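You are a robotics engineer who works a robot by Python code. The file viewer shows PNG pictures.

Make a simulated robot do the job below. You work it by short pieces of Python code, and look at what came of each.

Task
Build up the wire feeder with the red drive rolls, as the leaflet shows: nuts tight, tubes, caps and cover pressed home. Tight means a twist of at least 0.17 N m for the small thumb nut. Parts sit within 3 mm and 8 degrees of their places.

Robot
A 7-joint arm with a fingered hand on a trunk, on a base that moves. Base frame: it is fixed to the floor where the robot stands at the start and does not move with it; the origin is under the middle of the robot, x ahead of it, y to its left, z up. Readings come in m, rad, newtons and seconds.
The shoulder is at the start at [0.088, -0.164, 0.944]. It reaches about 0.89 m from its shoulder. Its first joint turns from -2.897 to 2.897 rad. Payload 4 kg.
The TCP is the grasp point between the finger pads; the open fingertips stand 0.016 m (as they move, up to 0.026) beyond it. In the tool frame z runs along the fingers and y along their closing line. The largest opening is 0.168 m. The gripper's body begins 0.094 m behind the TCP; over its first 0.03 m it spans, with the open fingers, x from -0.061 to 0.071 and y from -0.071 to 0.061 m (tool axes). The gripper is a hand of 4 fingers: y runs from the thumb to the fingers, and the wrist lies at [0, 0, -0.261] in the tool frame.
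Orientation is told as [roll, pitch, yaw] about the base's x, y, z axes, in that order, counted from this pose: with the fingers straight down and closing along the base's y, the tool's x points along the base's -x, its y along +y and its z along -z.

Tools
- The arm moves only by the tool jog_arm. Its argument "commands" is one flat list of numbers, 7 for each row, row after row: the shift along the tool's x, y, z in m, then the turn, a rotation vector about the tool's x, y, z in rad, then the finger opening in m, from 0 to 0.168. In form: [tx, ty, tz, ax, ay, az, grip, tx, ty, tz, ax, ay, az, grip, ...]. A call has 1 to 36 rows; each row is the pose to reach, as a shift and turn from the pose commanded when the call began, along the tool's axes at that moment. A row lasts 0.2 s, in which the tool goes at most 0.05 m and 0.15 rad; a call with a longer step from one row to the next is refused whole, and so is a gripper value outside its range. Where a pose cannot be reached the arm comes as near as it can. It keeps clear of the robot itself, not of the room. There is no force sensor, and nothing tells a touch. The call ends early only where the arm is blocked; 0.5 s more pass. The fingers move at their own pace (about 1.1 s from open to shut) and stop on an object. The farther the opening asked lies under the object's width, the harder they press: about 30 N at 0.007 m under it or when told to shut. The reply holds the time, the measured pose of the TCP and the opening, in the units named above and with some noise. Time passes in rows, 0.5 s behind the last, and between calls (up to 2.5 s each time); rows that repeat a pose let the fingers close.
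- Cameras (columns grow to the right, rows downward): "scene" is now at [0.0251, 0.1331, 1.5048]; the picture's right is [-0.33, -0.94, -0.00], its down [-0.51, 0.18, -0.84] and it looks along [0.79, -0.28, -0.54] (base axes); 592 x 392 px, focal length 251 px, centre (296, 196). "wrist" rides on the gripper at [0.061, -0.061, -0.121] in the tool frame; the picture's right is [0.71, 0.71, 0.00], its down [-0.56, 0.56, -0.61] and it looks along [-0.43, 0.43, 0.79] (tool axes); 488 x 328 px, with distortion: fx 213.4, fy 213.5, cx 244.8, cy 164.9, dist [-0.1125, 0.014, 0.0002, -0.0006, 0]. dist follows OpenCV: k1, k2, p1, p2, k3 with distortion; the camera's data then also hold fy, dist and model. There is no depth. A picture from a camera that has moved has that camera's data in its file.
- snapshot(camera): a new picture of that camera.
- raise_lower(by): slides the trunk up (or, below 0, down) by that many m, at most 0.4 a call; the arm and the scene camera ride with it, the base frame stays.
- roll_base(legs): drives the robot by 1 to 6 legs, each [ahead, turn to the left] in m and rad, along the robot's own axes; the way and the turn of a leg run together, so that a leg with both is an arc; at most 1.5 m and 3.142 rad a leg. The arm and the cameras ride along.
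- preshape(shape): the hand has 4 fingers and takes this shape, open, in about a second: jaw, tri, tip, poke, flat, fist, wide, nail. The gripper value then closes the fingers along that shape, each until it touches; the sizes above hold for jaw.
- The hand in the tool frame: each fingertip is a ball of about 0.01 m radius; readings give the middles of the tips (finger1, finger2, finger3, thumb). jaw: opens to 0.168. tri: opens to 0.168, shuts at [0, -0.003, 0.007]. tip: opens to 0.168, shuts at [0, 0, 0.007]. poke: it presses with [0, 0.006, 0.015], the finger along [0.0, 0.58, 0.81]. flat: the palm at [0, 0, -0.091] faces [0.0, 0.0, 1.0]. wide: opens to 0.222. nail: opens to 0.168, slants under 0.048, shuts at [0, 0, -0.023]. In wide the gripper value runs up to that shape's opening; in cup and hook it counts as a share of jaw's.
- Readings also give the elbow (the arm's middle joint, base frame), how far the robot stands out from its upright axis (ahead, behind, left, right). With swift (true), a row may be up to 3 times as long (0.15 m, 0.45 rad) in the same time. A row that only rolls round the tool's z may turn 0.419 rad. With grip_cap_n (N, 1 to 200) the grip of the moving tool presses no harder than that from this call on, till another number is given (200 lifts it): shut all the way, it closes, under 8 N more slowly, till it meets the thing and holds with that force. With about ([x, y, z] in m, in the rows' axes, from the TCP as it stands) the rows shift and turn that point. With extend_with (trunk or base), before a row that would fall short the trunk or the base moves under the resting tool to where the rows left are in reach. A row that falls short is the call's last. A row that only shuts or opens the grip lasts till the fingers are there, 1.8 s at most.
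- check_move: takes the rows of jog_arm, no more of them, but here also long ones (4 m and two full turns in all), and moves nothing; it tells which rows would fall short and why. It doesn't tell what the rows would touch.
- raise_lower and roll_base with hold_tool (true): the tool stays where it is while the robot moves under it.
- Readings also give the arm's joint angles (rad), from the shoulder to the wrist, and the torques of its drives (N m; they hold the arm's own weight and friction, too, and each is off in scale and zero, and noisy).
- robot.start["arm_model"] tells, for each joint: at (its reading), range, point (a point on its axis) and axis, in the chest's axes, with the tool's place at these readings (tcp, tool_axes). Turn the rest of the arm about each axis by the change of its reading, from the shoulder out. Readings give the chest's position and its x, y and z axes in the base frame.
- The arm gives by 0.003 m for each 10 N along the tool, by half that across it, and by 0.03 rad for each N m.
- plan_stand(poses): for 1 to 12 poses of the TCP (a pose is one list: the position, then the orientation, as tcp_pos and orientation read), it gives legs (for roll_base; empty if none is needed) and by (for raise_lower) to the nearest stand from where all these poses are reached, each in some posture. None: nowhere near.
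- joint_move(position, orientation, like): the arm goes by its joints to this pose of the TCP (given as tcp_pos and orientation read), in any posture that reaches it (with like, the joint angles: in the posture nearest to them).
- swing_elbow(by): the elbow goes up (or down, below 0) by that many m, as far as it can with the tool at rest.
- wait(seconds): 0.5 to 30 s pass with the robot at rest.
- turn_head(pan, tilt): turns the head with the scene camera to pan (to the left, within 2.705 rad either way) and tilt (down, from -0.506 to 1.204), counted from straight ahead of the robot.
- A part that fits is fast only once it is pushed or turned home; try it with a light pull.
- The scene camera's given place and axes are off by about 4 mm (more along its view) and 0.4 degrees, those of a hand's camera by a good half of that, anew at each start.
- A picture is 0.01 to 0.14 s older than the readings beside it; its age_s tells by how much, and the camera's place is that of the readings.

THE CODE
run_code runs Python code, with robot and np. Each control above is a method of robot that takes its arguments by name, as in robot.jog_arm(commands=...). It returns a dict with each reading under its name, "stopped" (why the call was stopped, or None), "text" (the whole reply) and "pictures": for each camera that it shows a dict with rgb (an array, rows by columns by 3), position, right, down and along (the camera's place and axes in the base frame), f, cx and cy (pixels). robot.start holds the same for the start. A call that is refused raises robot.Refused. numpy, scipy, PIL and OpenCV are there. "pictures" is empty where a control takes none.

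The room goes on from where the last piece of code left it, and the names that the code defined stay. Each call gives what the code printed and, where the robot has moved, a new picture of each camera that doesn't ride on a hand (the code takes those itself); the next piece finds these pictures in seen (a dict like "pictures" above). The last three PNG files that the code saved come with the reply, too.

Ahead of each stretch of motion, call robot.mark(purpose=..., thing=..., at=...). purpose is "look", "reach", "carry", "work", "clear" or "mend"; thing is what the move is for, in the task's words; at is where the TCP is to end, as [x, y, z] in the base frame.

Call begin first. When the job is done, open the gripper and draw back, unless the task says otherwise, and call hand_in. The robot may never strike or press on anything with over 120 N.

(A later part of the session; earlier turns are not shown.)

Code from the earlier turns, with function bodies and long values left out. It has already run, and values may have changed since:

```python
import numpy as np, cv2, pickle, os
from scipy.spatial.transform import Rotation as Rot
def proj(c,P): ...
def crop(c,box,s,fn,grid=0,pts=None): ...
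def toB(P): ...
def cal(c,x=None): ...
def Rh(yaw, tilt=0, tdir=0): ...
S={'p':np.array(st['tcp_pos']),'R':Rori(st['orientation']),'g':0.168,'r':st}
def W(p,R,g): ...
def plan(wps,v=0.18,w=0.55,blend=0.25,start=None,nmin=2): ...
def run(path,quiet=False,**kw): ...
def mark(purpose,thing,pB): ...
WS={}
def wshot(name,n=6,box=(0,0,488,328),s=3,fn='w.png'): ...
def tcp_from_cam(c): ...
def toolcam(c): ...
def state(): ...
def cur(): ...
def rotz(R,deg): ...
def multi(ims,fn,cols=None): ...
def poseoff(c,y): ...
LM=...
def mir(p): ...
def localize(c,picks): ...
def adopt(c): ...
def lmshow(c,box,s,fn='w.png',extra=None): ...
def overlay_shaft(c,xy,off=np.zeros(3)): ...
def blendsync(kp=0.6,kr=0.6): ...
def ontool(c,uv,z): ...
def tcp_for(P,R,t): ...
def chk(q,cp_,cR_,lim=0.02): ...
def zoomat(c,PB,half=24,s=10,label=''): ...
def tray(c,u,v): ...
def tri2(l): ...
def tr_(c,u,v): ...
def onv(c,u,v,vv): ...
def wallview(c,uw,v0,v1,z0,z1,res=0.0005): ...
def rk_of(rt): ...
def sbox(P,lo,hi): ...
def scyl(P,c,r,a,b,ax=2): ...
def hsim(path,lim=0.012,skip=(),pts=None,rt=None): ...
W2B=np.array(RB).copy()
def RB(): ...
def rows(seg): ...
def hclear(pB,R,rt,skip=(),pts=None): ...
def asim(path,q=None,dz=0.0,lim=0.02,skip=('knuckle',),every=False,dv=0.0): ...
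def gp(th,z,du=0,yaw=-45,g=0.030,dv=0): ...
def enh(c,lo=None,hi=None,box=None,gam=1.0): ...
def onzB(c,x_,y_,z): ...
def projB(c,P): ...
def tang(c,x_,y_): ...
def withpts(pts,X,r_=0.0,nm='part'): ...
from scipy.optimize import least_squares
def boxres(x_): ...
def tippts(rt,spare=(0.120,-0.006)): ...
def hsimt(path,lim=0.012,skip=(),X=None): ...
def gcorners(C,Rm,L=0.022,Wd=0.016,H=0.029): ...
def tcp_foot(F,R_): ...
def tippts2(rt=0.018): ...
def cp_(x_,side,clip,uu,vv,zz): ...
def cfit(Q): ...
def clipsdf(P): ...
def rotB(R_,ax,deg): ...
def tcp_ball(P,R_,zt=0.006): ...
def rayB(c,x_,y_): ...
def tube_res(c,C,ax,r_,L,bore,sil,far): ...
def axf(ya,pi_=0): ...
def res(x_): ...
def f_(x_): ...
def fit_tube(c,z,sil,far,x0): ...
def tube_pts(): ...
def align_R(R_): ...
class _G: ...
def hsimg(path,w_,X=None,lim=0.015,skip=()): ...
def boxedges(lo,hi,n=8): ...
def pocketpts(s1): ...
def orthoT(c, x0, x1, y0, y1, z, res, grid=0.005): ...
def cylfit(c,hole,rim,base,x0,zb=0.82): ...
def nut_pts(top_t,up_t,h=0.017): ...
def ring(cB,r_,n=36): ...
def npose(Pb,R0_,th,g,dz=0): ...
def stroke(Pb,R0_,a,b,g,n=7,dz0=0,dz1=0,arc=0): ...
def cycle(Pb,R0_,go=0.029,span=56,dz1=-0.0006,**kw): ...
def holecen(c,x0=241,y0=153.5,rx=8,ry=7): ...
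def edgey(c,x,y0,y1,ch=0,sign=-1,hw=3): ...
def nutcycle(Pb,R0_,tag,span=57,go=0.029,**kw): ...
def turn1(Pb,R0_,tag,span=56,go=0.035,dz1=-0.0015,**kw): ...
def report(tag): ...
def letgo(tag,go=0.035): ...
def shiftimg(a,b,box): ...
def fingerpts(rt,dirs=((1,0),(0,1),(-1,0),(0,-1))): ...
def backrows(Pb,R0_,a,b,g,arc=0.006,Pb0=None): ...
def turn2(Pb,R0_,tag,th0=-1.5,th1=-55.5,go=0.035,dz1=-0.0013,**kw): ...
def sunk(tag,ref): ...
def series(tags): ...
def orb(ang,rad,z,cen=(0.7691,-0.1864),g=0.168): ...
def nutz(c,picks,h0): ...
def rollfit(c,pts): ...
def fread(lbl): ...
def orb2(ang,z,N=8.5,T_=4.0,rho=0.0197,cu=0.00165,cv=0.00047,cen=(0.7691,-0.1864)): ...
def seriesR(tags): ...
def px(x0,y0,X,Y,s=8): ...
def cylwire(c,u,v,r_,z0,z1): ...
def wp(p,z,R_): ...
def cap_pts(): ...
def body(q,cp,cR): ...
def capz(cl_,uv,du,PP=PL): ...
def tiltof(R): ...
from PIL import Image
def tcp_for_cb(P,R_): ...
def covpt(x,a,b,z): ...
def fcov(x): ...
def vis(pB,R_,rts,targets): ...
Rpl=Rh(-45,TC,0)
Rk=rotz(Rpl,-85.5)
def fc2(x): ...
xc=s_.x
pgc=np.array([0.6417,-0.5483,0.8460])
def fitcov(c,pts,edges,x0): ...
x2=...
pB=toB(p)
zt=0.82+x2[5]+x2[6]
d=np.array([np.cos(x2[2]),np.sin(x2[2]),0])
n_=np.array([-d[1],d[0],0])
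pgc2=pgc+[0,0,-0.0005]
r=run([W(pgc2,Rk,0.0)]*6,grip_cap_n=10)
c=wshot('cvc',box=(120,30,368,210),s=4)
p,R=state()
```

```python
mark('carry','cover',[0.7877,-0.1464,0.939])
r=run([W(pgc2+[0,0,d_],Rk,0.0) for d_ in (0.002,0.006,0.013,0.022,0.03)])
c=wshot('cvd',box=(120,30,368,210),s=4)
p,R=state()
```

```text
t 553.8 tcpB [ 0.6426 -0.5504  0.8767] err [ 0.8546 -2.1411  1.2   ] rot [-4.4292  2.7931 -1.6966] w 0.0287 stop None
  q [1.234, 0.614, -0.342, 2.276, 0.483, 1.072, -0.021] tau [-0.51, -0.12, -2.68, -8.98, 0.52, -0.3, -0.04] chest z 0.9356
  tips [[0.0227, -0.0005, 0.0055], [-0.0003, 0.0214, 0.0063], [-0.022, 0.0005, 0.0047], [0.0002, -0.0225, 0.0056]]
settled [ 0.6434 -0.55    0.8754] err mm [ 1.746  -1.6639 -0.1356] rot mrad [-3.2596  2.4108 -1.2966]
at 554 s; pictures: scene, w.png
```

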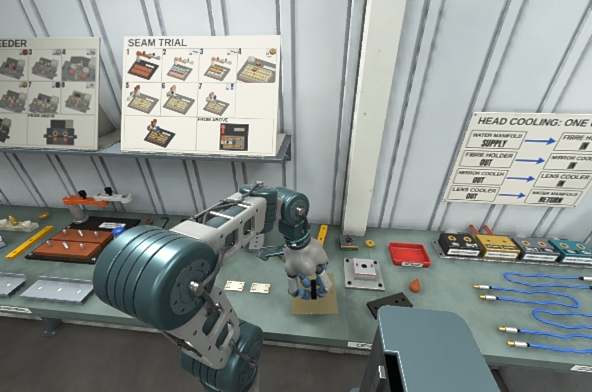

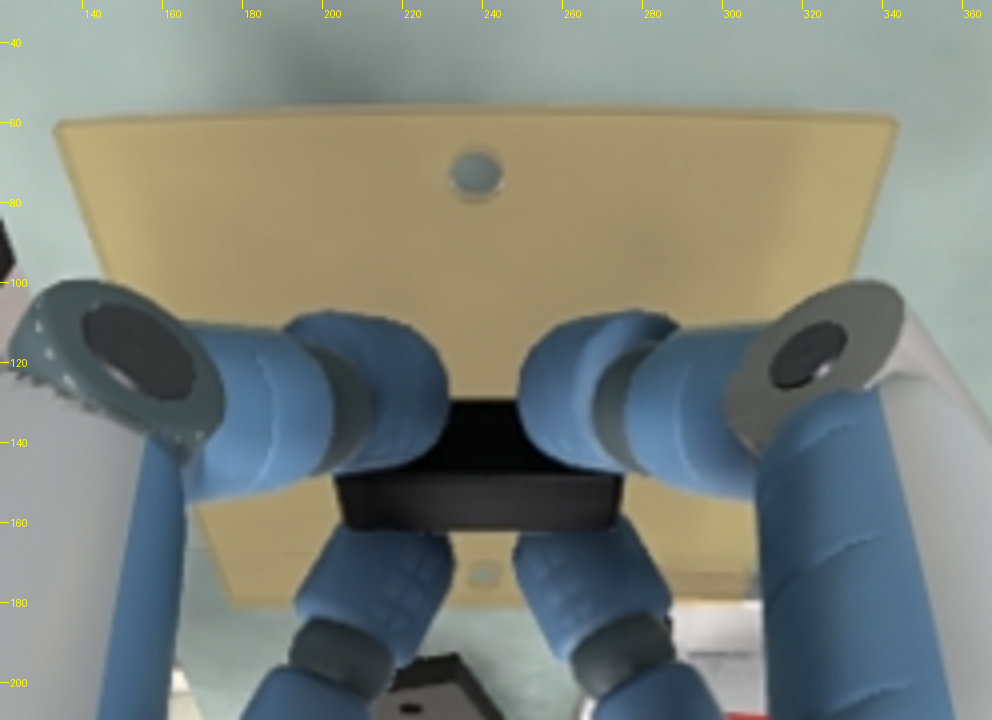

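```python
def covcrops(names):
    ims=[]
    for n_ in names:
        c=WS[n_]
        for box in [(126,50,150,74),(226,53,250,87),(328,50,352,74),(168,164,192,188),(228,160,252,188),(295,164,319,188)]:
            crop(c,box,9,'t.png',grid=5);ims.append(Image.open('t.png').copy())
    multi(ims,'w.png',6)
covcrops(['cvb','cvc','cvd'])
```

```text
at 554 s; pictures: t.png, w.png
```

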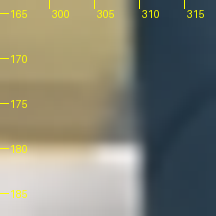

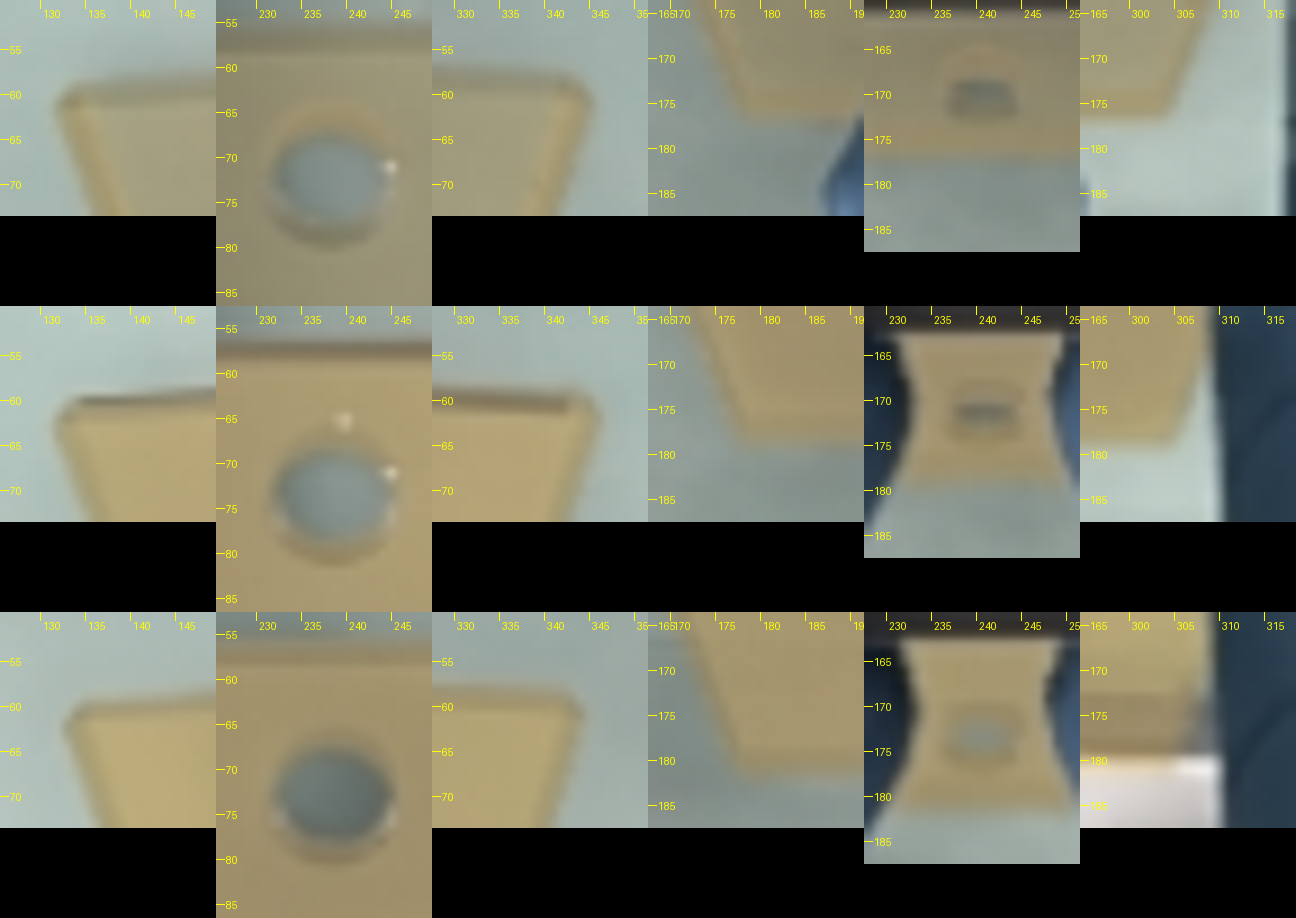

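```python
A_,B_,t_,Wd_,H_=0.0617,0.0584,0.003,0.0133,0.0208
# cover frame: a along handle, b toward the near (camera-side) hole, z up from the plate's underside
CP=np.array([(0,0.0485,t_/2),(0,-0.0485,t_/2),(-A_,B_,t_),(A_,B_,t_),(-A_,-B_,t_),(A_,-B_,t_)])
CE=np.array([(0,Wd_/2,t_),(0,Wd_/2,t_+H_),(0,-Wd_/2,t_+H_)])
tcam=cal(toolcam(WS['cvb']))
p,R=tcp_from_cam(WS['cvb']);RBm=W2B@R
Rcv=np.array([[np.cos(x2[2]),-np.sin(x2[2]),0],[np.sin(x2[2]),np.cos(x2[2]),0],[0,0,1]])
Rct0=RBm.T@Rcv;pct0=RBm.T@(np.array([x2[0],x2[1],0.82+x2[5]])-toB(p))
def covpx(pc,Rc_): return np.r_[proj(tcam,pc+CP@Rc_.T).ravel(),proj(tcam,pc+CE@Rc_.T)[:,1]]
ob0=np.r_[238.1,72.3,240.7,170.4,131.5,60.5,345.7,60.0,178.3,176.6,304.5,176.4,127.3,146.6,160.2]
bias=ob0-covpx(pct0,Rct0);print(bias.round(1))
def covfit(ob,wts=None):
    wts=np.ones(15) if wts is None else np.array(wts)
    def g(y): return pct0+Rct0@y[:3],Rct0@Rot.from_rotvec(y[3:]).as_matrix()
    s_=least_squares(lambda y:(covpx(*g(y))+bias-ob)*wts,np.zeros(6),x_scale=0.001)
    print('shift mm',(s_.x[:3]*1000).round(2),'rot deg',np.rad2deg(s_.x[3:]).round(2),s_.fun.round(1));return g(s_.x)
ob1=np.r_[238.6,72.6,240.8,173.4,132.5,61.0,344.6,60.0,177.7,181.4,305.2,181.1,129.1,148.0,162.2]
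pct,Rct=covfit(ob1)
print(pct,Rct)
```

```text
[-0.2  0.2 -0.1  0.5  0.1 -0.2  0.2  0.   0.  -0.5  0.6 -0.8  0.8 -0.6  0.4]
shift mm [ 0.11 -0.72  1.81] rot deg [-2.86  0.23  0.01] [-0.3  0.3 -0.   1.   0.1 -0.1  0.2  0.  -0.1 -0.3  0.1 -0.6  0.1 -0.3 -0.1]
[ 0.0019 -0.0032  0.0229] [[ 0.7108  0.6911 -0.131 ]
 [ 0.7034 -0.6979  0.1348]
 [ 0.0017 -0.1879 -0.9822]]
at 554 s; pictures: none, as the robot has not moved
```

```python
def covpts():
    g=[(a,b,z) for a in np.linspace(-A_,A_,13) for b in np.linspace(-B_,B_,13) for z in (0,)]
    return pct+np.array(g)@Rct.T
def cov_in(pB,R_):
    M=W2B@R_;return pB+M@pct,M@Rct
def tcp_for_cov(P,R_): return np.array(P)-(W2B@R_)@pct
def covreport(pB,R_):
    pc,Rc_=cov_in(pB,R_);hF=pc+Rc_@[0,0.0485,0];hR=pc+Rc_@[0,-0.0485,0]
    print('tcp',pB,'centre',pc,'\n holeF',hF,'holeR',hR,'up',Rc_[:,2],'handle',Rc_[:,0]);return hF,hR
Rh1=Rh(-45,13.0,0)
phc=tcp_for_cov([0.7892,-0.1464,0.9175],Rh1);covreport(phc,Rh1)
off=np.array([0.0008,-0.0018,-0.0012])
wc=[W([0.645,-0.53,0.925],rotz(Rpl,-80),0),W([0.66,-0.36,0.957],rotz(Rpl,-35),0),W([0.69,-0.19,0.957],Rpl,0),W([0.735,-0.146,0.953],Rpl,0),W(phc-off,Rh1,0)]
pc_=plan(wc,v=0.17,w=0.5)
asim(pc_,lim=0.04)
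hsim(pc_,0.025,skip=('cover',),pts=withpts(fingerpts(0.0225),covpts()))
print(robot.check_move(commands=rows(pc_))['text'])
```

```text
tcp [ 0.7875 -0.1455  0.9406] centre [ 0.7892 -0.1464  0.9175] 
 holeF [ 0.7407 -0.1466  0.9157] holeR [ 0.8377 -0.1462  0.9193] up [-0.0378  0.0026  0.9993] handle [-0.0047  1.     -0.0028]
n 22 q [ 0.8   0.15  0.23  1.42  0.46  1.27 -0.62] e 0.0 {'shelf/j6': (0.0295, 21), 'leaf/j6': (0.028, 21), 'shelf/neck': (0.0084, 21), 'leaf/neck': (0.0084, 21)}
{'postF': (0.0074, 'part', 21), 'postR': (0.011, 'part', 21), 'nutL': (0.0245, 'part', 21), 'nutR': (0.0247, 'part', 21)}
every row is in reach
fingertips at the last pose, as now bent (base frame): [[0.784, -0.034, 0.932], [0.814, -0.032, 0.939], [0.818, -0.062, 0.94], [0.788, -0.065, 0.932]]
at 554 s; pictures: scene
```

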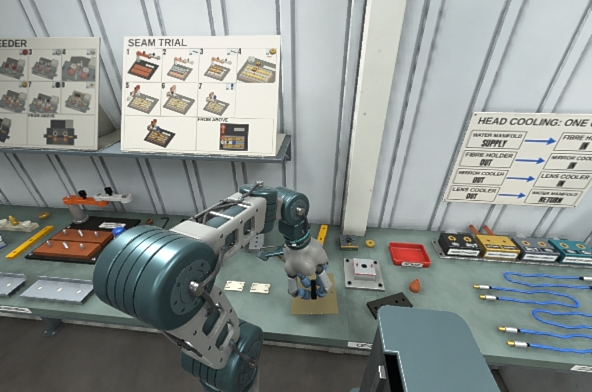

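```python
wc=[W([0.645,-0.53,0.925],rotz(Rpl,-80),0),W([0.66,-0.36,0.957],rotz(Rpl,-35),0),W([0.70,-0.18,0.957],Rpl,0),W([0.755,-0.1440,0.952],Rpl,0)]
pc_=plan(wc,v=0.17,w=0.5)
asim(pc_,lim=0.04)
hsim(pc_,0.025,skip=('cover',),pts=withpts(fingerpts(0.0225),covpts()))
mark('carry','cover',[0.7875,-0.1455,0.9406])
r=run(pc_)
c=wshot('cve',box=(120,30,368,210),s=4,fn='a.png')
p,R=state()
covcrops(['cvd','cve'])
```

```text
n 21 q [ 0.75  0.15  0.12  1.52  0.5   1.27 -0.62] e 0.0 {'shelf/neck': (0.0384, 20), 'leaf/neck': (0.0331, 20)}
{'postF': (0.0185, 'part', 20)}
t 558.5 tcpB [ 0.7571 -0.1459  0.9525] err [ 2.1443 -1.9118  0.5   ] rot [-4.3438  5.6276  4.7271] w 0.0285 stop None
  q [0.731, 0.188, 0.134, 1.513, 0.501, 1.276, -0.644] tau [0.23, 0.05, -7.26, -8.78, 0.02, -0.48, 0.01] chest z 0.9356
  tips [[0.0227, -0.0005, 0.0055], [-0.0003, 0.0214, 0.0063], [-0.022, 0.0005, 0.0047], [0.0002, -0.0225, 0.0056]]
settled [ 0.7573 -0.1463  0.951 ] err mm [ 2.3368 -2.2823 -0.9994] rot mrad [-5.7562  3.7983  1.2529]
at 558 s; pictures: scene, a.png, t.png, w.png
```

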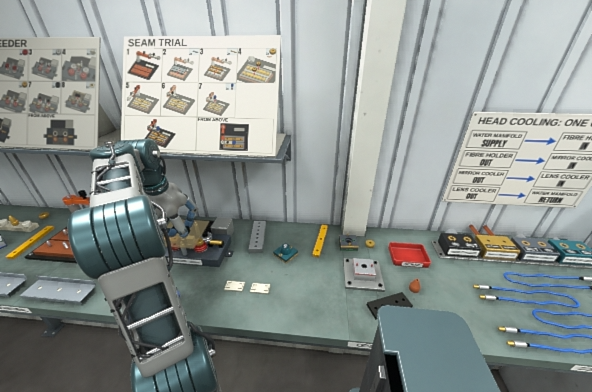

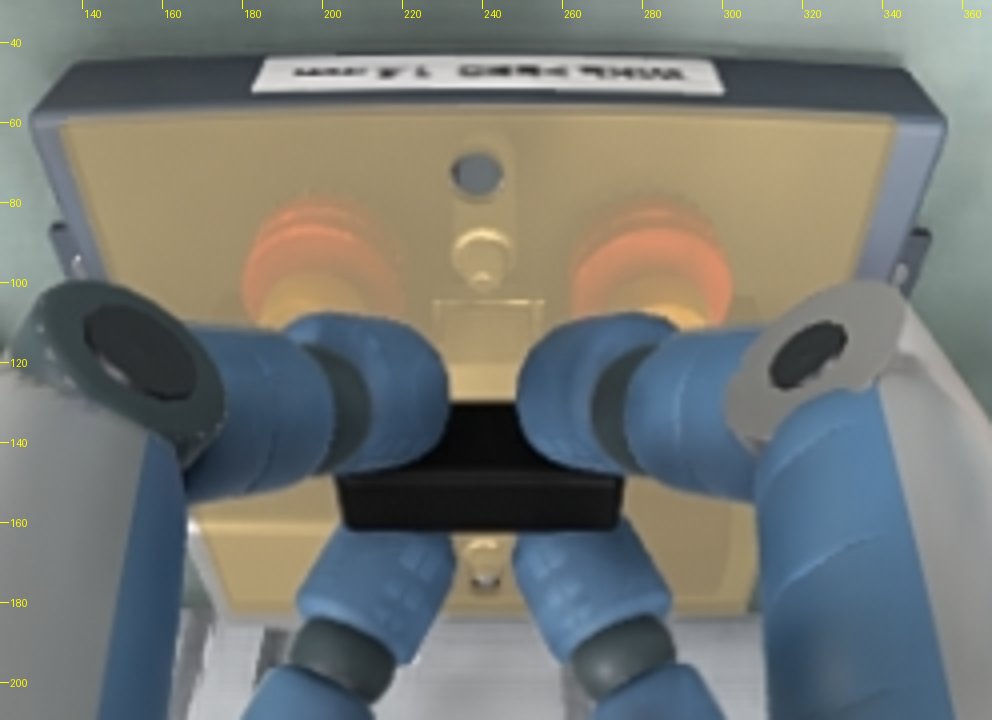

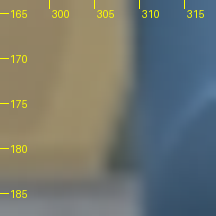

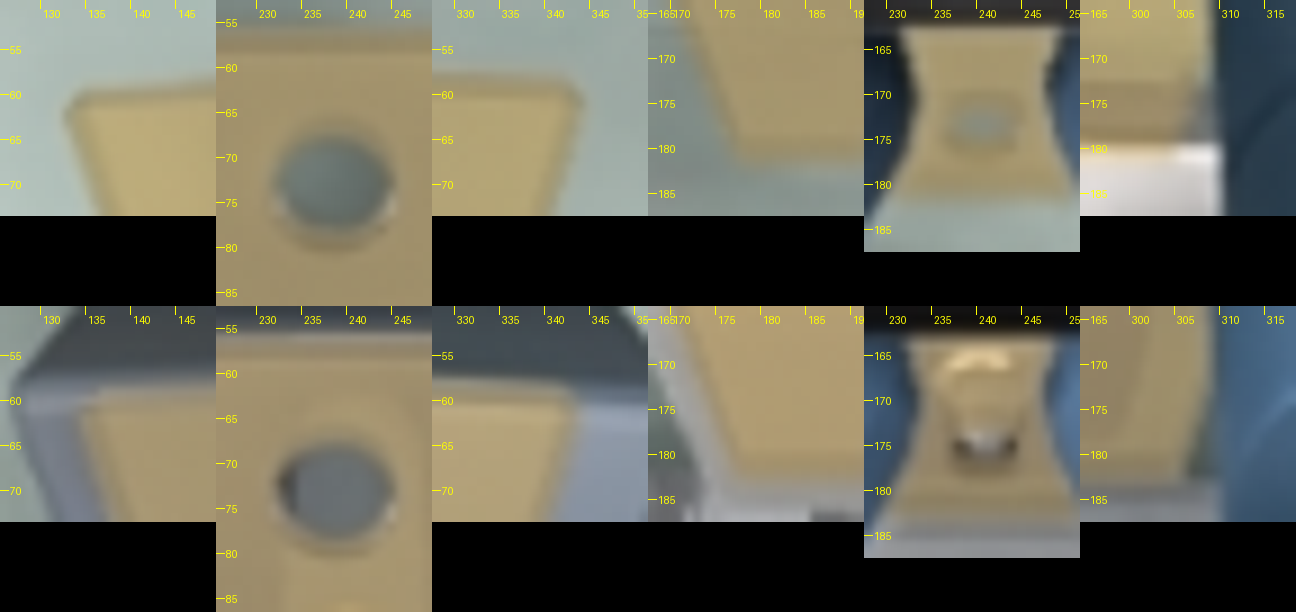

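```python
ob2=np.r_[238.9,72.9,240.8,174.7,133.6,61.0,343.9,60.0,177.0,182.8,305.7,182.9,129.6,148.2,162.2]
pct,Rct=covfit(ob2)
c=WS['cve']
for k in ['postF','shF','postR','shR','skFR','skFL','labHi','labHiR','screwL','screwR']: print(k,projB(c,LM[k]))
ims=[]
for box in [(222,80,262,112),(222,158,262,190),(175,38,215,70),(275,38,315,70)]:
    crop(c,box,14,'t.png',grid=5);ims.append(Image.open('t.png').copy())
multi(ims,'w.png',2)
```

```text
shift mm [ 0.16 -1.2   2.09] rot deg [-4.16  0.19 -0.04] [-0.4  0.1 -0.   1.2  0.1 -0.3  0.2  0.1  0.4 -0.2 -0.2 -0.8  0.2 -0.4  0.2]
postF [[241.3732  99.2207]]
shF [[241.6014  90.8045]]
postR [[241.9064 173.9717]]
shR [[241.9798 166.9859]]
skFR [[228.7854 103.7399]]
skFL [[256.2876 104.1369]]
labHi [[302.1     51.9757]]
labHiR [[182.8011  51.1987]]
screwL [[342.8624  97.1095]]
screwR [[141.7685  95.1954]]
at 558 s; pictures: t.png, w.png
```

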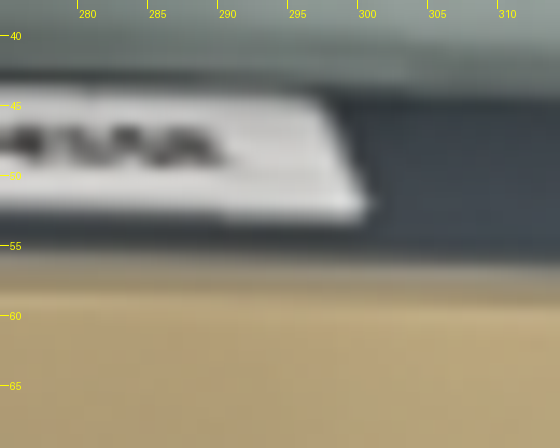

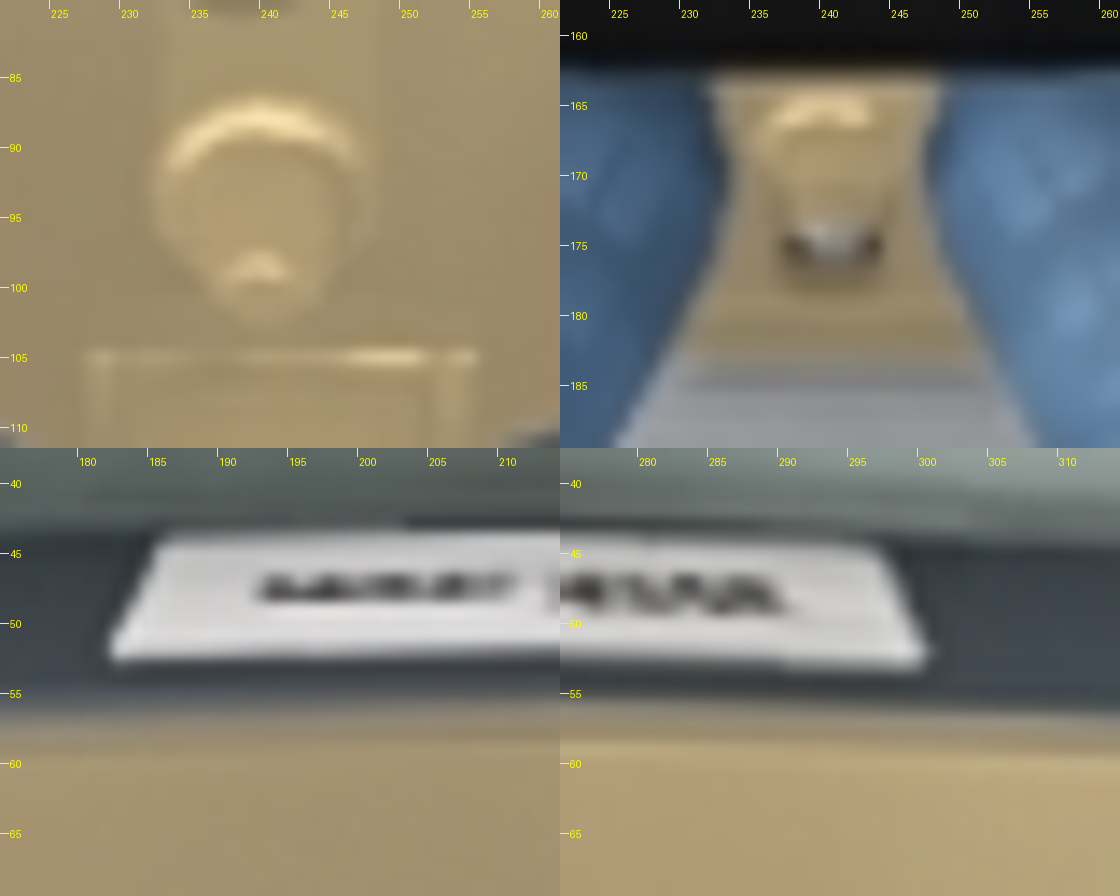

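```python
c2=localize(c,dict(postF=(240.3,99.8),skFR=(227.8,104.4),skFL=(255.5,104.5),postR=(240.8,174.3),labHi=(301.0,53.3),labHiR=(182.2,52.7)))
p,R=tcp_from_cam(c2);pB=toB(p);covreport(pB,R)
off=pB-cur();dR=R@S['R'].T;print('off',off,toB(Rot.from_matrix(dR).as_rotvec())*1000)
def cov_cmd(hF,tilt,off,dR,dyaw=0):
    Rcmd=rotz(Rh(-45,tilt,0),dyaw);Ra=dR@Rcmd;M=W2B@Ra
    pa_=np.array(hF)-M@(pct+Rct@[0,0.0485,0]);covreport(pa_,Ra);return pa_-off,Rcmd
ph2,Rh2=cov_cmd([0.7408,-0.1464,0.9130],12.6,off,dR)
path=plan([W(ph2+[-0.006,0,0.005],Rh(-45,13.2,0),0),W(ph2,Rh2,0)],v=0.08,blend=0.15)
asim([W(toB(w[0])+off,dR@w[1],0) for w in path],lim=0.02)
```

```text
offset [ 0.2188  0.8206  0.7757 -0.9179  0.7517  0.4311] res px [-0.   0.3  0.2  0.  -0.1  0.3  0.3  0.  -0.1 -0.3 -0.  -0.5]
tcp [ 0.7563 -0.1454  0.9513] centre [ 0.7586 -0.1464  0.9285] 
 holeF [ 0.7102 -0.1467  0.9254] holeR [ 0.807  -0.1461  0.9316] up [-0.0647  0.0073  0.9979] handle [-0.0058  1.     -0.0077]
off [ 0.0013 -0.0014 -0.0007] [-5.5384  4.6166  2.0314]
tcp [ 0.7874 -0.1451  0.9382] centre [ 0.7892 -0.1461  0.9154] 
 holeF [ 0.7408 -0.1464  0.913 ] holeR [ 0.8377 -0.1458  0.9177] up [-0.049   0.0073  0.9988] handle [-0.0059  1.     -0.0076]
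n 4 q [ 0.78  0.19  0.24  1.41  0.45  1.28 -0.63] e 0.0 {'shelf/neck': (0.006, 3)}
at 558 s; pictures: none, as the robot has not moved
```

```python
ph2,Rh2=cov_cmd([0.7408,-0.1464,0.9130],12.6,off,dR,-0.35)
path=plan([W(ph2+[-0.006,0,0.005],rotz(Rh(-45,13.2,0),-0.35),0),W(ph2,Rh2,0)],v=0.08,blend=0.15)
r=run(path)
c=wshot('cvf',box=(120,30,368,210),s=4,fn='a.png')
p,R=state()
covcrops(['cve','cvf'])
for k in ['postF','shF','postR','shR','skFR','skFL','labHi','labHiR','nutL','nutR']: print(k,projB(c,LM[k]))
ims=[]
for box in [(222,55,262,95),(222,155,262,195),(165,5,205,45),(285,5,325,45)]:
    crop(c,box,14,'t.png',grid=5);ims.append(Image.open('t.png').copy())
multi(ims,'b.png',2)
```

```text
tcp [ 0.7874 -0.1454  0.9382] centre [ 0.7892 -0.1464  0.9154] 
 holeF [ 0.7408 -0.1464  0.913 ] holeR [ 0.8377 -0.1464  0.9178] up [-0.049   0.0076  0.9988] handle [ 0.0002  1.     -0.0076]
t 559.8 tcpB [ 0.7878 -0.1455  0.9391] err [ 1.7904 -1.4556  0.1908] rot [ 2.1963  0.4121 -2.6153] w 0.0289 stop None
  q [0.778, 0.192, 0.229, 1.435, 0.421, 1.269, -0.602] tau [0.04, 0.17, -7.99, -8.83, 0.01, -0.46, 0.0] chest z 0.9356
  tips [[0.0227, -0.0005, 0.0055], [-0.0003, 0.0214, 0.0063], [-0.0214, 0.0002, 0.0054], [-0.0003, -0.0217, 0.0049]]
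settled [ 0.7872 -0.1461  0.938 ] err mm [ 1.1827 -2.0539 -0.9379] rot mrad [ 3.1702 -1.7314 -3.3795]
postF [[239.1136  70.2557]]
shF [[239.3682  62.0104]]
postR [[241.5895 167.1248]]
shR [[241.5984 159.3838]]
skFR [[225.2315  85.3068]]
skFL [[257.0514  85.2558]]
labHi [[309.4569  22.0509]]
labHiR [[170.8249  23.3899]]
nutL [[292.2836  94.5803]]
nutR [[188.658   95.4035]]
at 560 s; pictures: scene, w.png, t.png, b.png
```

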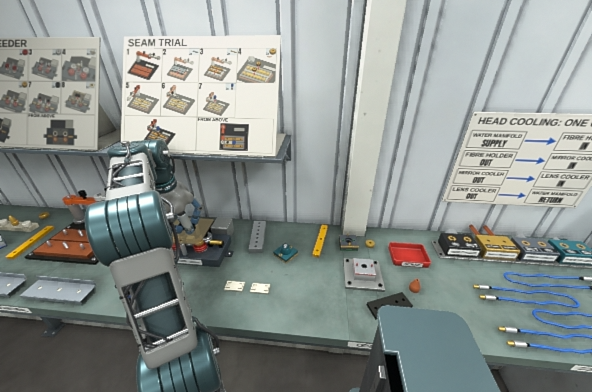

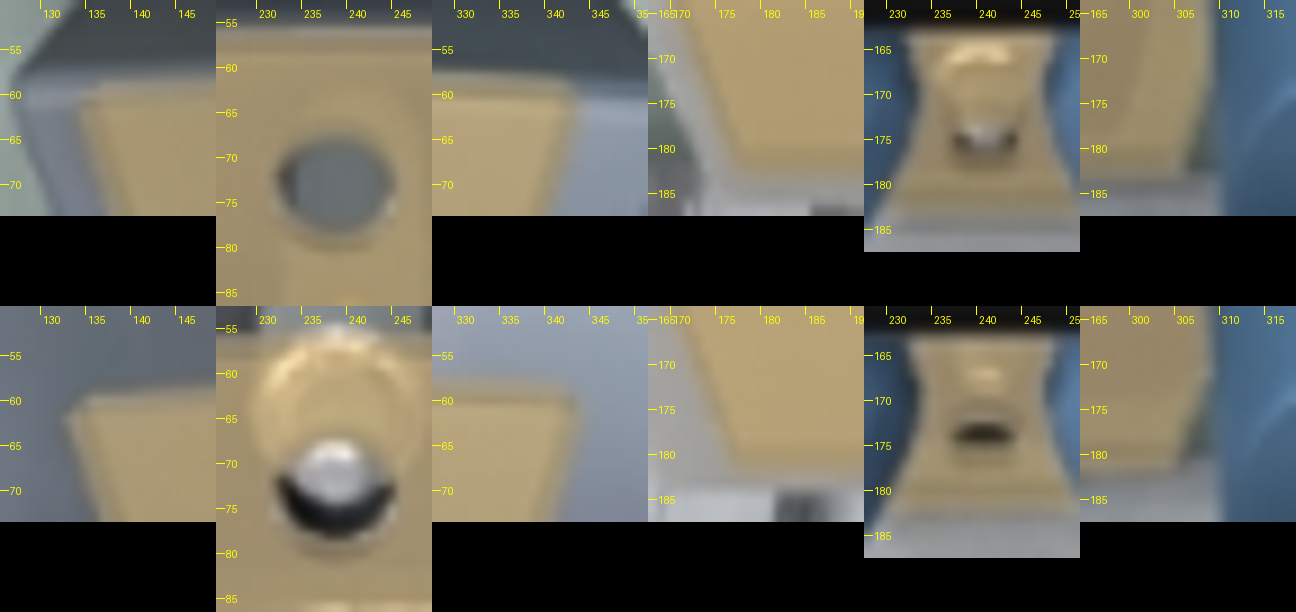

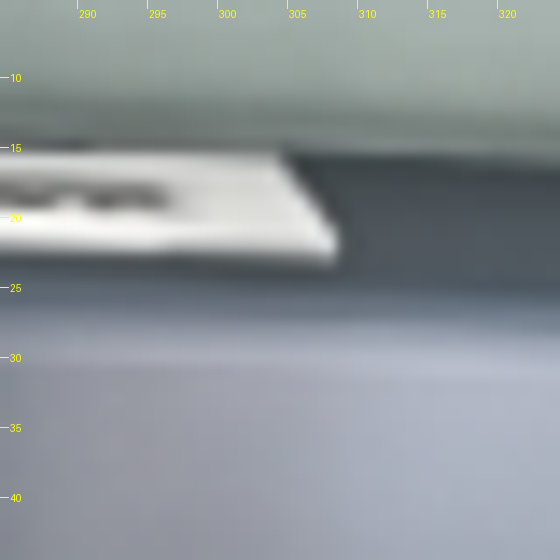

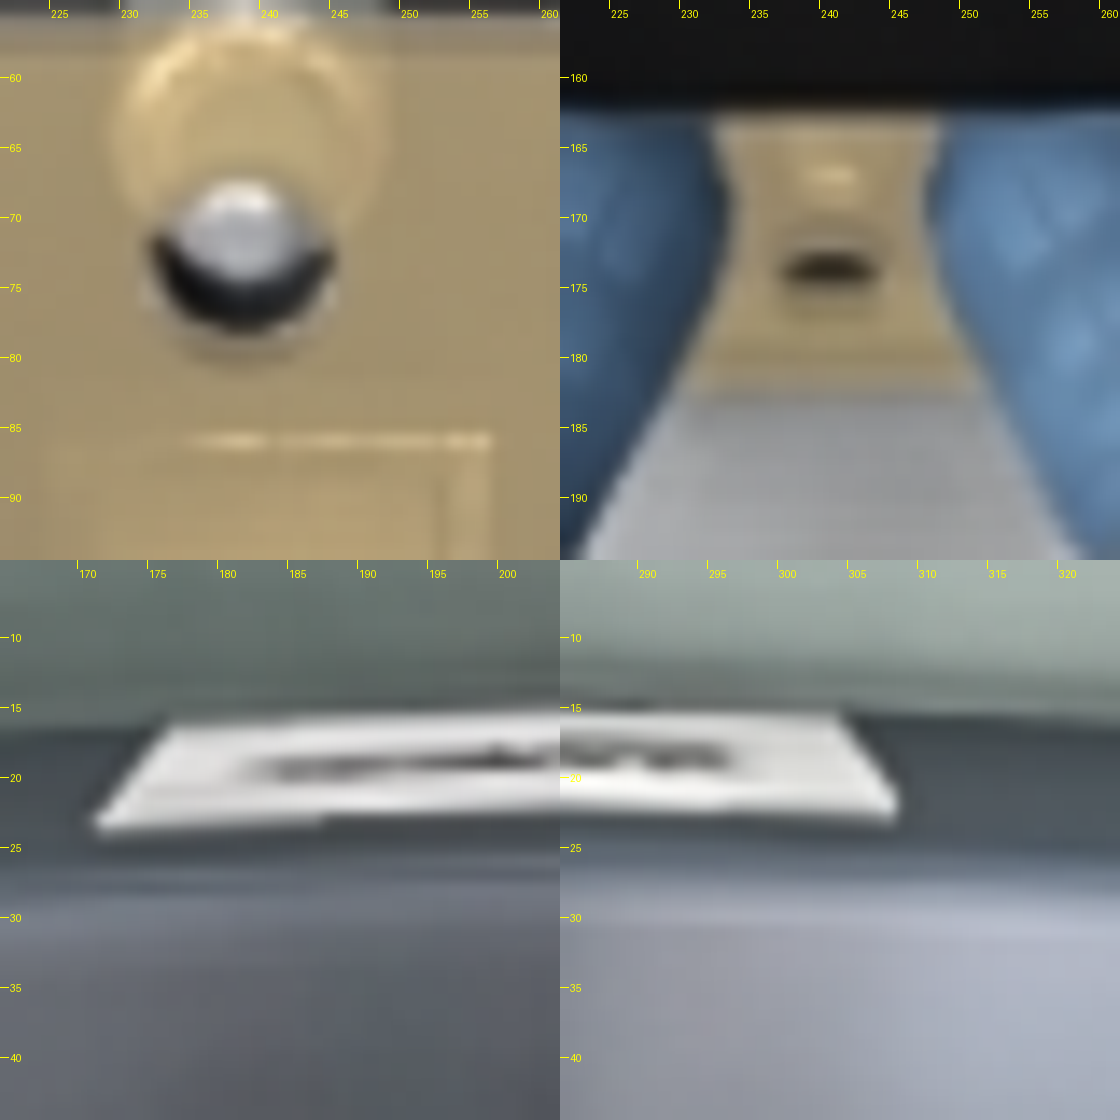

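```python
c=WS['cvf']
ob3=np.r_[238.8,72.9,240.7,174.0,133.0,61.0,344.1,60.0,177.0,182.0,305.6,182.3,129.4,148.2,162.2]
pct,Rct=covfit(ob3)
c2=localize(c,dict(postF=(238.7,70.3),skFL=(256.6,85.5),postR=(240.8,167.5),labHi=(309.0,23.0),labHiR=(170.9,24.1)))
p,R=tcp_from_cam(c2);pB=toB(p);covreport(pB,R)
off=pB-cur();dR=R@S['R'].T;print('off',off,toB(Rot.from_matrix(dR).as_rotvec())*1000)
ph3,Rh3=cov_cmd([0.7407,-0.1464,0.9055],12.2,off,dR,-0.35)
ph4,Rh4=cov_cmd([0.7407,-0.1464,0.8990],11.5,off,dR,-0.35)
asim([W(ph3+off,dR@Rh3,0),W(ph4+off,dR@Rh4,0)],lim=0.02)
print(cur(),ph3,ph4)
```

```text
shift mm [ 0.07 -0.97  2.01] rot deg [-3.56  0.12 -0.03] [-0.5  0.1 -0.   1.2  0.1 -0.3  0.3  0.2  0.4 -0.2 -0.3 -0.8  0.2 -0.4  0.1]
offset [-0.376   1.3805  1.1957 -0.2981  0.2628  0.3793] res px [-0.   0.5  0.1  0.2  0.4 -0.2 -0.1 -0.3 -0.1 -0.2]
tcp [ 0.7868 -0.1457  0.9382] centre [ 0.7885 -0.1466  0.9152] 
 holeF [ 0.7401 -0.1464  0.9131] holeR [ 0.837  -0.1468  0.9173] up [-0.0434 -0.0017  0.9991] handle [0.0042 1.     0.0019]
off [ 0.0007 -0.0017 -0.0007] [ 2.7928 -0.3496 -2.1857]
tcp [ 0.7876 -0.1457  0.9302] centre [ 0.7892 -0.1466  0.9073] 
 holeF [ 0.7407 -0.1464  0.9055] holeR [ 0.8376 -0.1468  0.909 ] up [-0.0364 -0.0018  0.9993] handle [0.0042 1.     0.0019]
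tcp [ 0.7879 -0.1457  0.9232] centre [ 0.7892 -0.1466  0.9002] 
 holeF [ 0.7407 -0.1464  0.899 ] holeR [ 0.8377 -0.1468  0.9013] up [-0.0242 -0.0019  0.9997] handle [0.0042 1.     0.002 ]
n 2 q [ 0.79  0.2   0.24  1.47  0.34  1.25 -0.54] e 0.0 {'shelf/j6': (0.0141, 1), 'leaf/j6': (0.0136, 1), 'shelf/neck': (0.0058, 1), 'leaf/neck': (0.0058, 1)}
[ 0.786  -0.144   0.9389] [ 0.7868 -0.144   0.9309] [ 0.7871 -0.144   0.9239]
at 560 s; pictures: none, as the robot has not moved
```

```python
mark('carry','cover',ph4+off)
path=[W([ph3[0]-0.0001,ph3[1],cur()[2]-0.001],Rh2,0),W([ph3[0],ph3[1],cur()[2]-0.0035],rotz(Rh(-45,12.4,0),-0.35),0),W(ph3+[0,0,0.002],Rh3,0),W(ph3,Rh3,0),W((ph3+ph4)/2,rotz(Rh(-45,11.85,0),-0.35),0)]
r=run(path)
c=wshot('cvg',box=(120,30,368,210),s=4,fn='a.png')
p,R=state()
ims=[]
for box in [(222,55,262,95),(222,155,262,195)]:
    crop(c,box,14,'t.png',grid=5);ims.append(Image.open('t.png').copy())
multi(ims,'b.png',2)
```

```text
t 561.3 tcpB [ 0.7879 -0.1455  0.9281] err [ 0.9454 -1.436   0.6972] rot [ 1.7558  2.097  -1.2651] w 0.0289 stop None
  q [0.785, 0.197, 0.244, 1.45, 0.372, 1.258, -0.565] tau [0.17, 0.08, -8.08, -9.18, 0.0, -0.3, -0.01] chest z 0.9356
  tips [[0.0227, -0.0005, 0.0055], [-0.0003, 0.0214, 0.0063], [-0.0214, 0.0002, 0.0054], [-0.0003, -0.0217, 0.0049]]
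settled [ 0.787  -0.1445  0.9271] err mm [ 0.0424 -0.4995 -0.2816] rot mrad [0.0451 4.9019 0.5649]
at 561 s; pictures: scene, a.png, t.png, b.png
```

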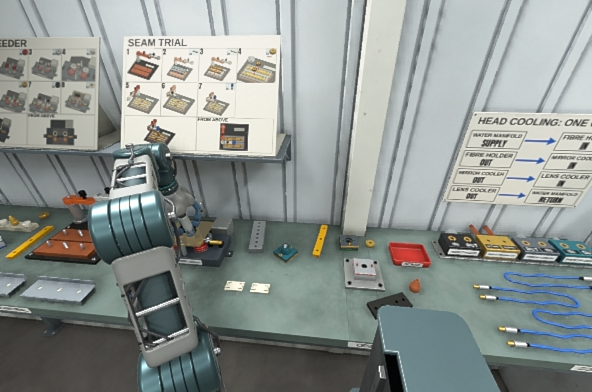

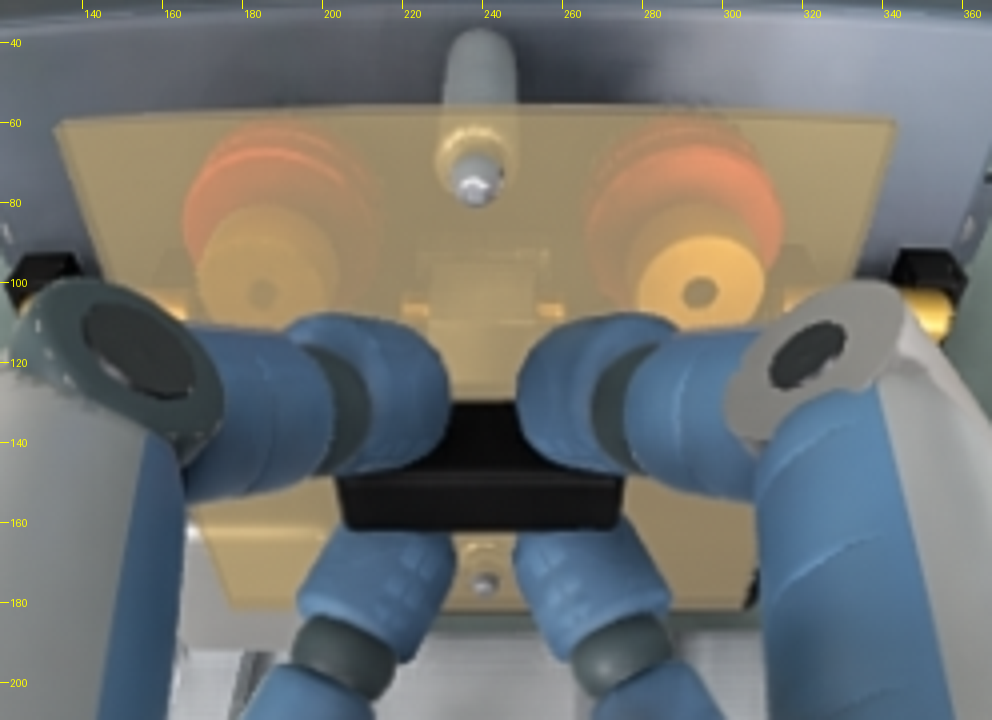

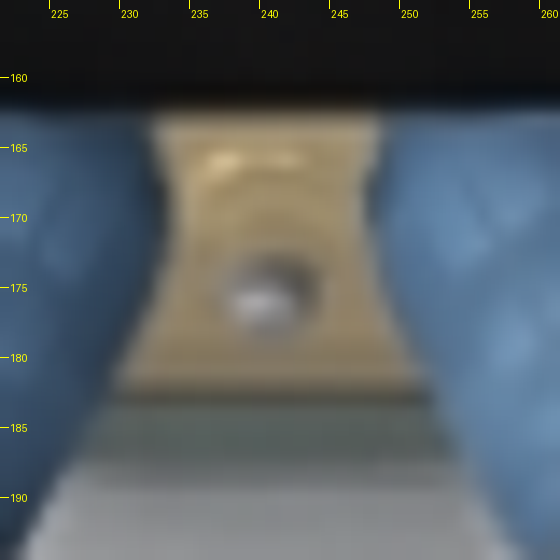

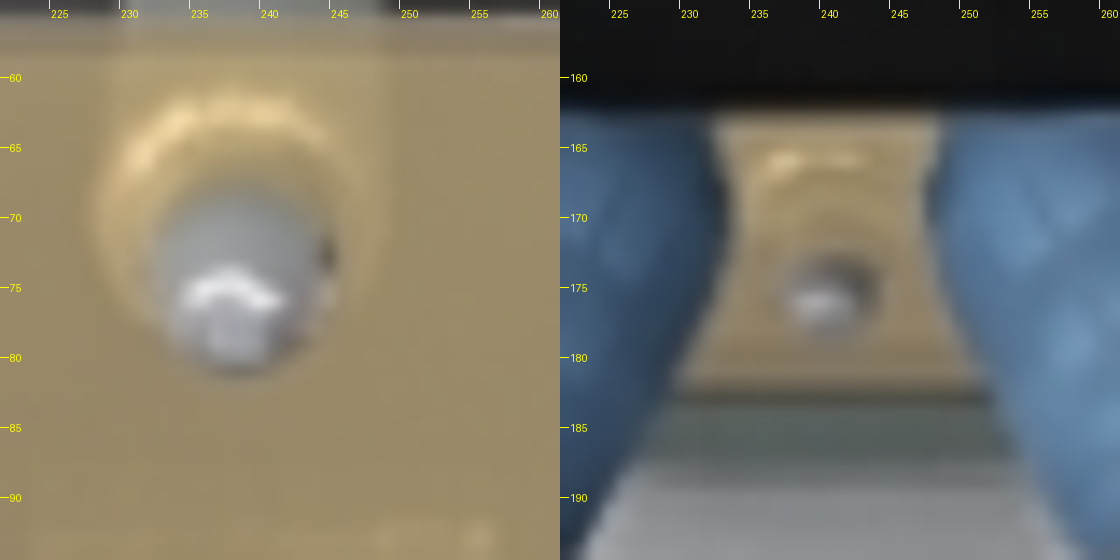

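```python
mark('work','cover',ph4+off)
pz=ph4+[0,0,-0.001]
path=[W(ph4+[0,0,0.001],Rh4,0),W(pz+[0.0001,0,-0.001],Rh4,0)]+[W(pz+np.array([0.0016,0,-0.016])*t,Rh4,0) for t in (0.25,0.5,0.75,1,1)]
r=run(path,grip_cap_n=25)
c=wshot('cvh',box=(120,30,368,210),s=4,fn='a.png')
p,R=state()
ims=[]
for box in [(222,55,262,95),(222,155,262,195)]:
    crop(c,box,14,'t.png',grid=5);ims.append(Image.open('t.png').copy())
multi(ims,'b.png',2)
```

```text
t 562.8 tcpB [ 0.7875 -0.1452  0.9242] err [-1.2757 -1.176  17.3344] rot [ 9.3727 -7.6286 -1.1544] w 0.0308 stop None
  q [0.789, 0.204, 0.243, 1.473, 0.321, 1.232, -0.524] tau [0.37, 0.34, 2.35, 6.7, -0.21, 1.46, 0.0] chest z 0.9362
  tips [[0.0201, 0.0006, 0.0056], [0.0003, 0.0201, 0.0049], [-0.0199, 0.0009, 0.0049], [0.0006, -0.0198, 0.0043]]
settled [ 0.7885 -0.1449  0.9231] err mm [-0.1971 -0.8647 16.2269] rot mrad [ 8.1251 -9.2615 -2.1588]
at 563 s; pictures: scene, a.png, t.png, b.png
```

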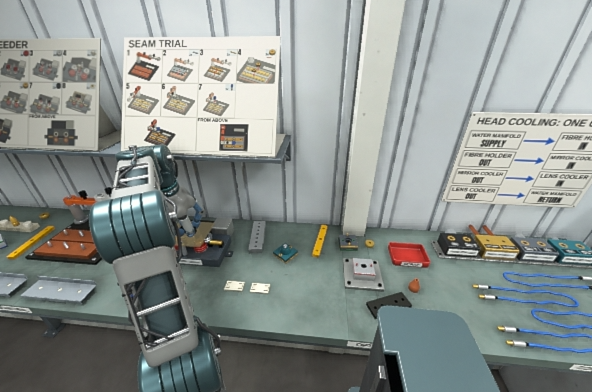

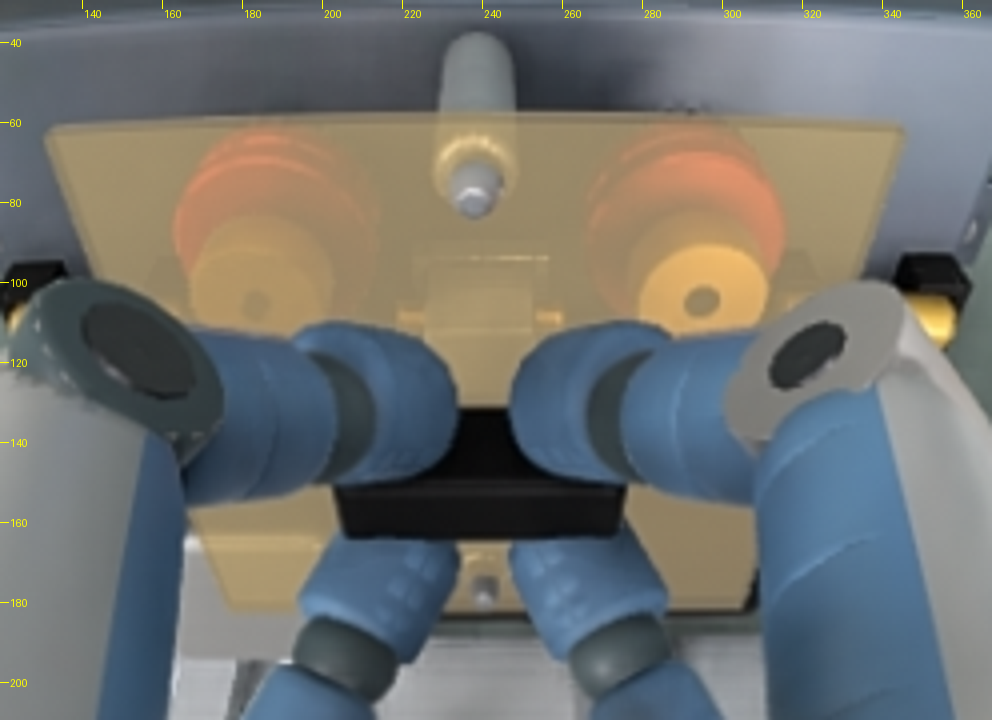

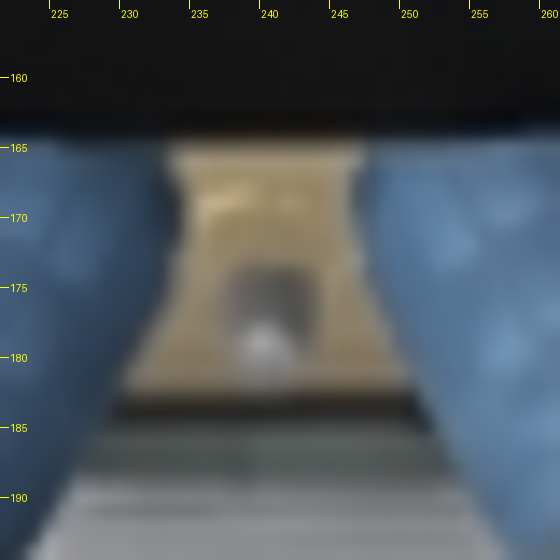

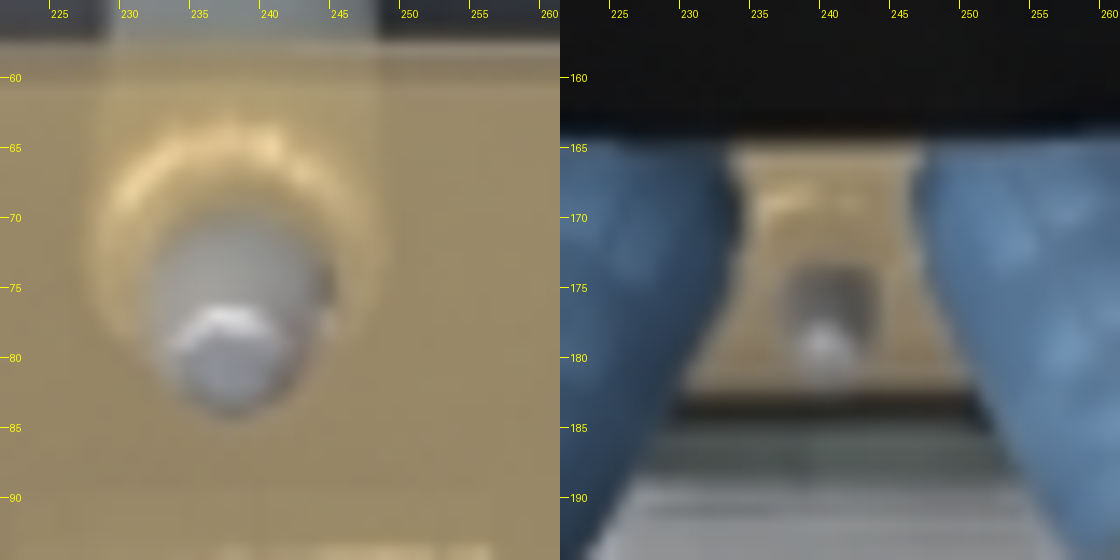

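```python
c=WS['cvh']
covcrops(['cvg','cvh'])
for k in ['postF','shF','postR','shR','skFR','skFL','labHi','labHiR','nutL','nutR','co1','co2','co1R','co2R']: print(k,projB(c,LM[k]))
ims=[]
for box in [(160,0,200,40),(290,0,330,40),(170,90,210,130),(280,90,320,130),(220,80,260,120),(115,85,155,125),(335,85,375,125)]:
    crop(c,box,10,'t.png',grid=5);ims.append(Image.open('t.png').copy())
multi(ims,'b.png',4)
```

```text
postF [[236.627   80.1719]]
shF [[236.9661  70.7784]]
postR [[240.0354 179.6399]]
shR [[240.0427 171.1513]]
skFR [[222.4103  93.8044]]
skFL [[256.1027  93.6874]]
labHi [[311.7044  27.0195]]
labHiR [[164.1058  28.6931]]
nutL [[293.7928 104.5274]]
nutR [[183.0554 105.6538]]
co1 [[344.2757  92.7592]]
co2 [[356.925   93.2784]]
co1R [[134.5753  94.8547]]
co2R [[122.0835  95.6195]]
at 563 s; pictures: w.png, t.png, b.png
```

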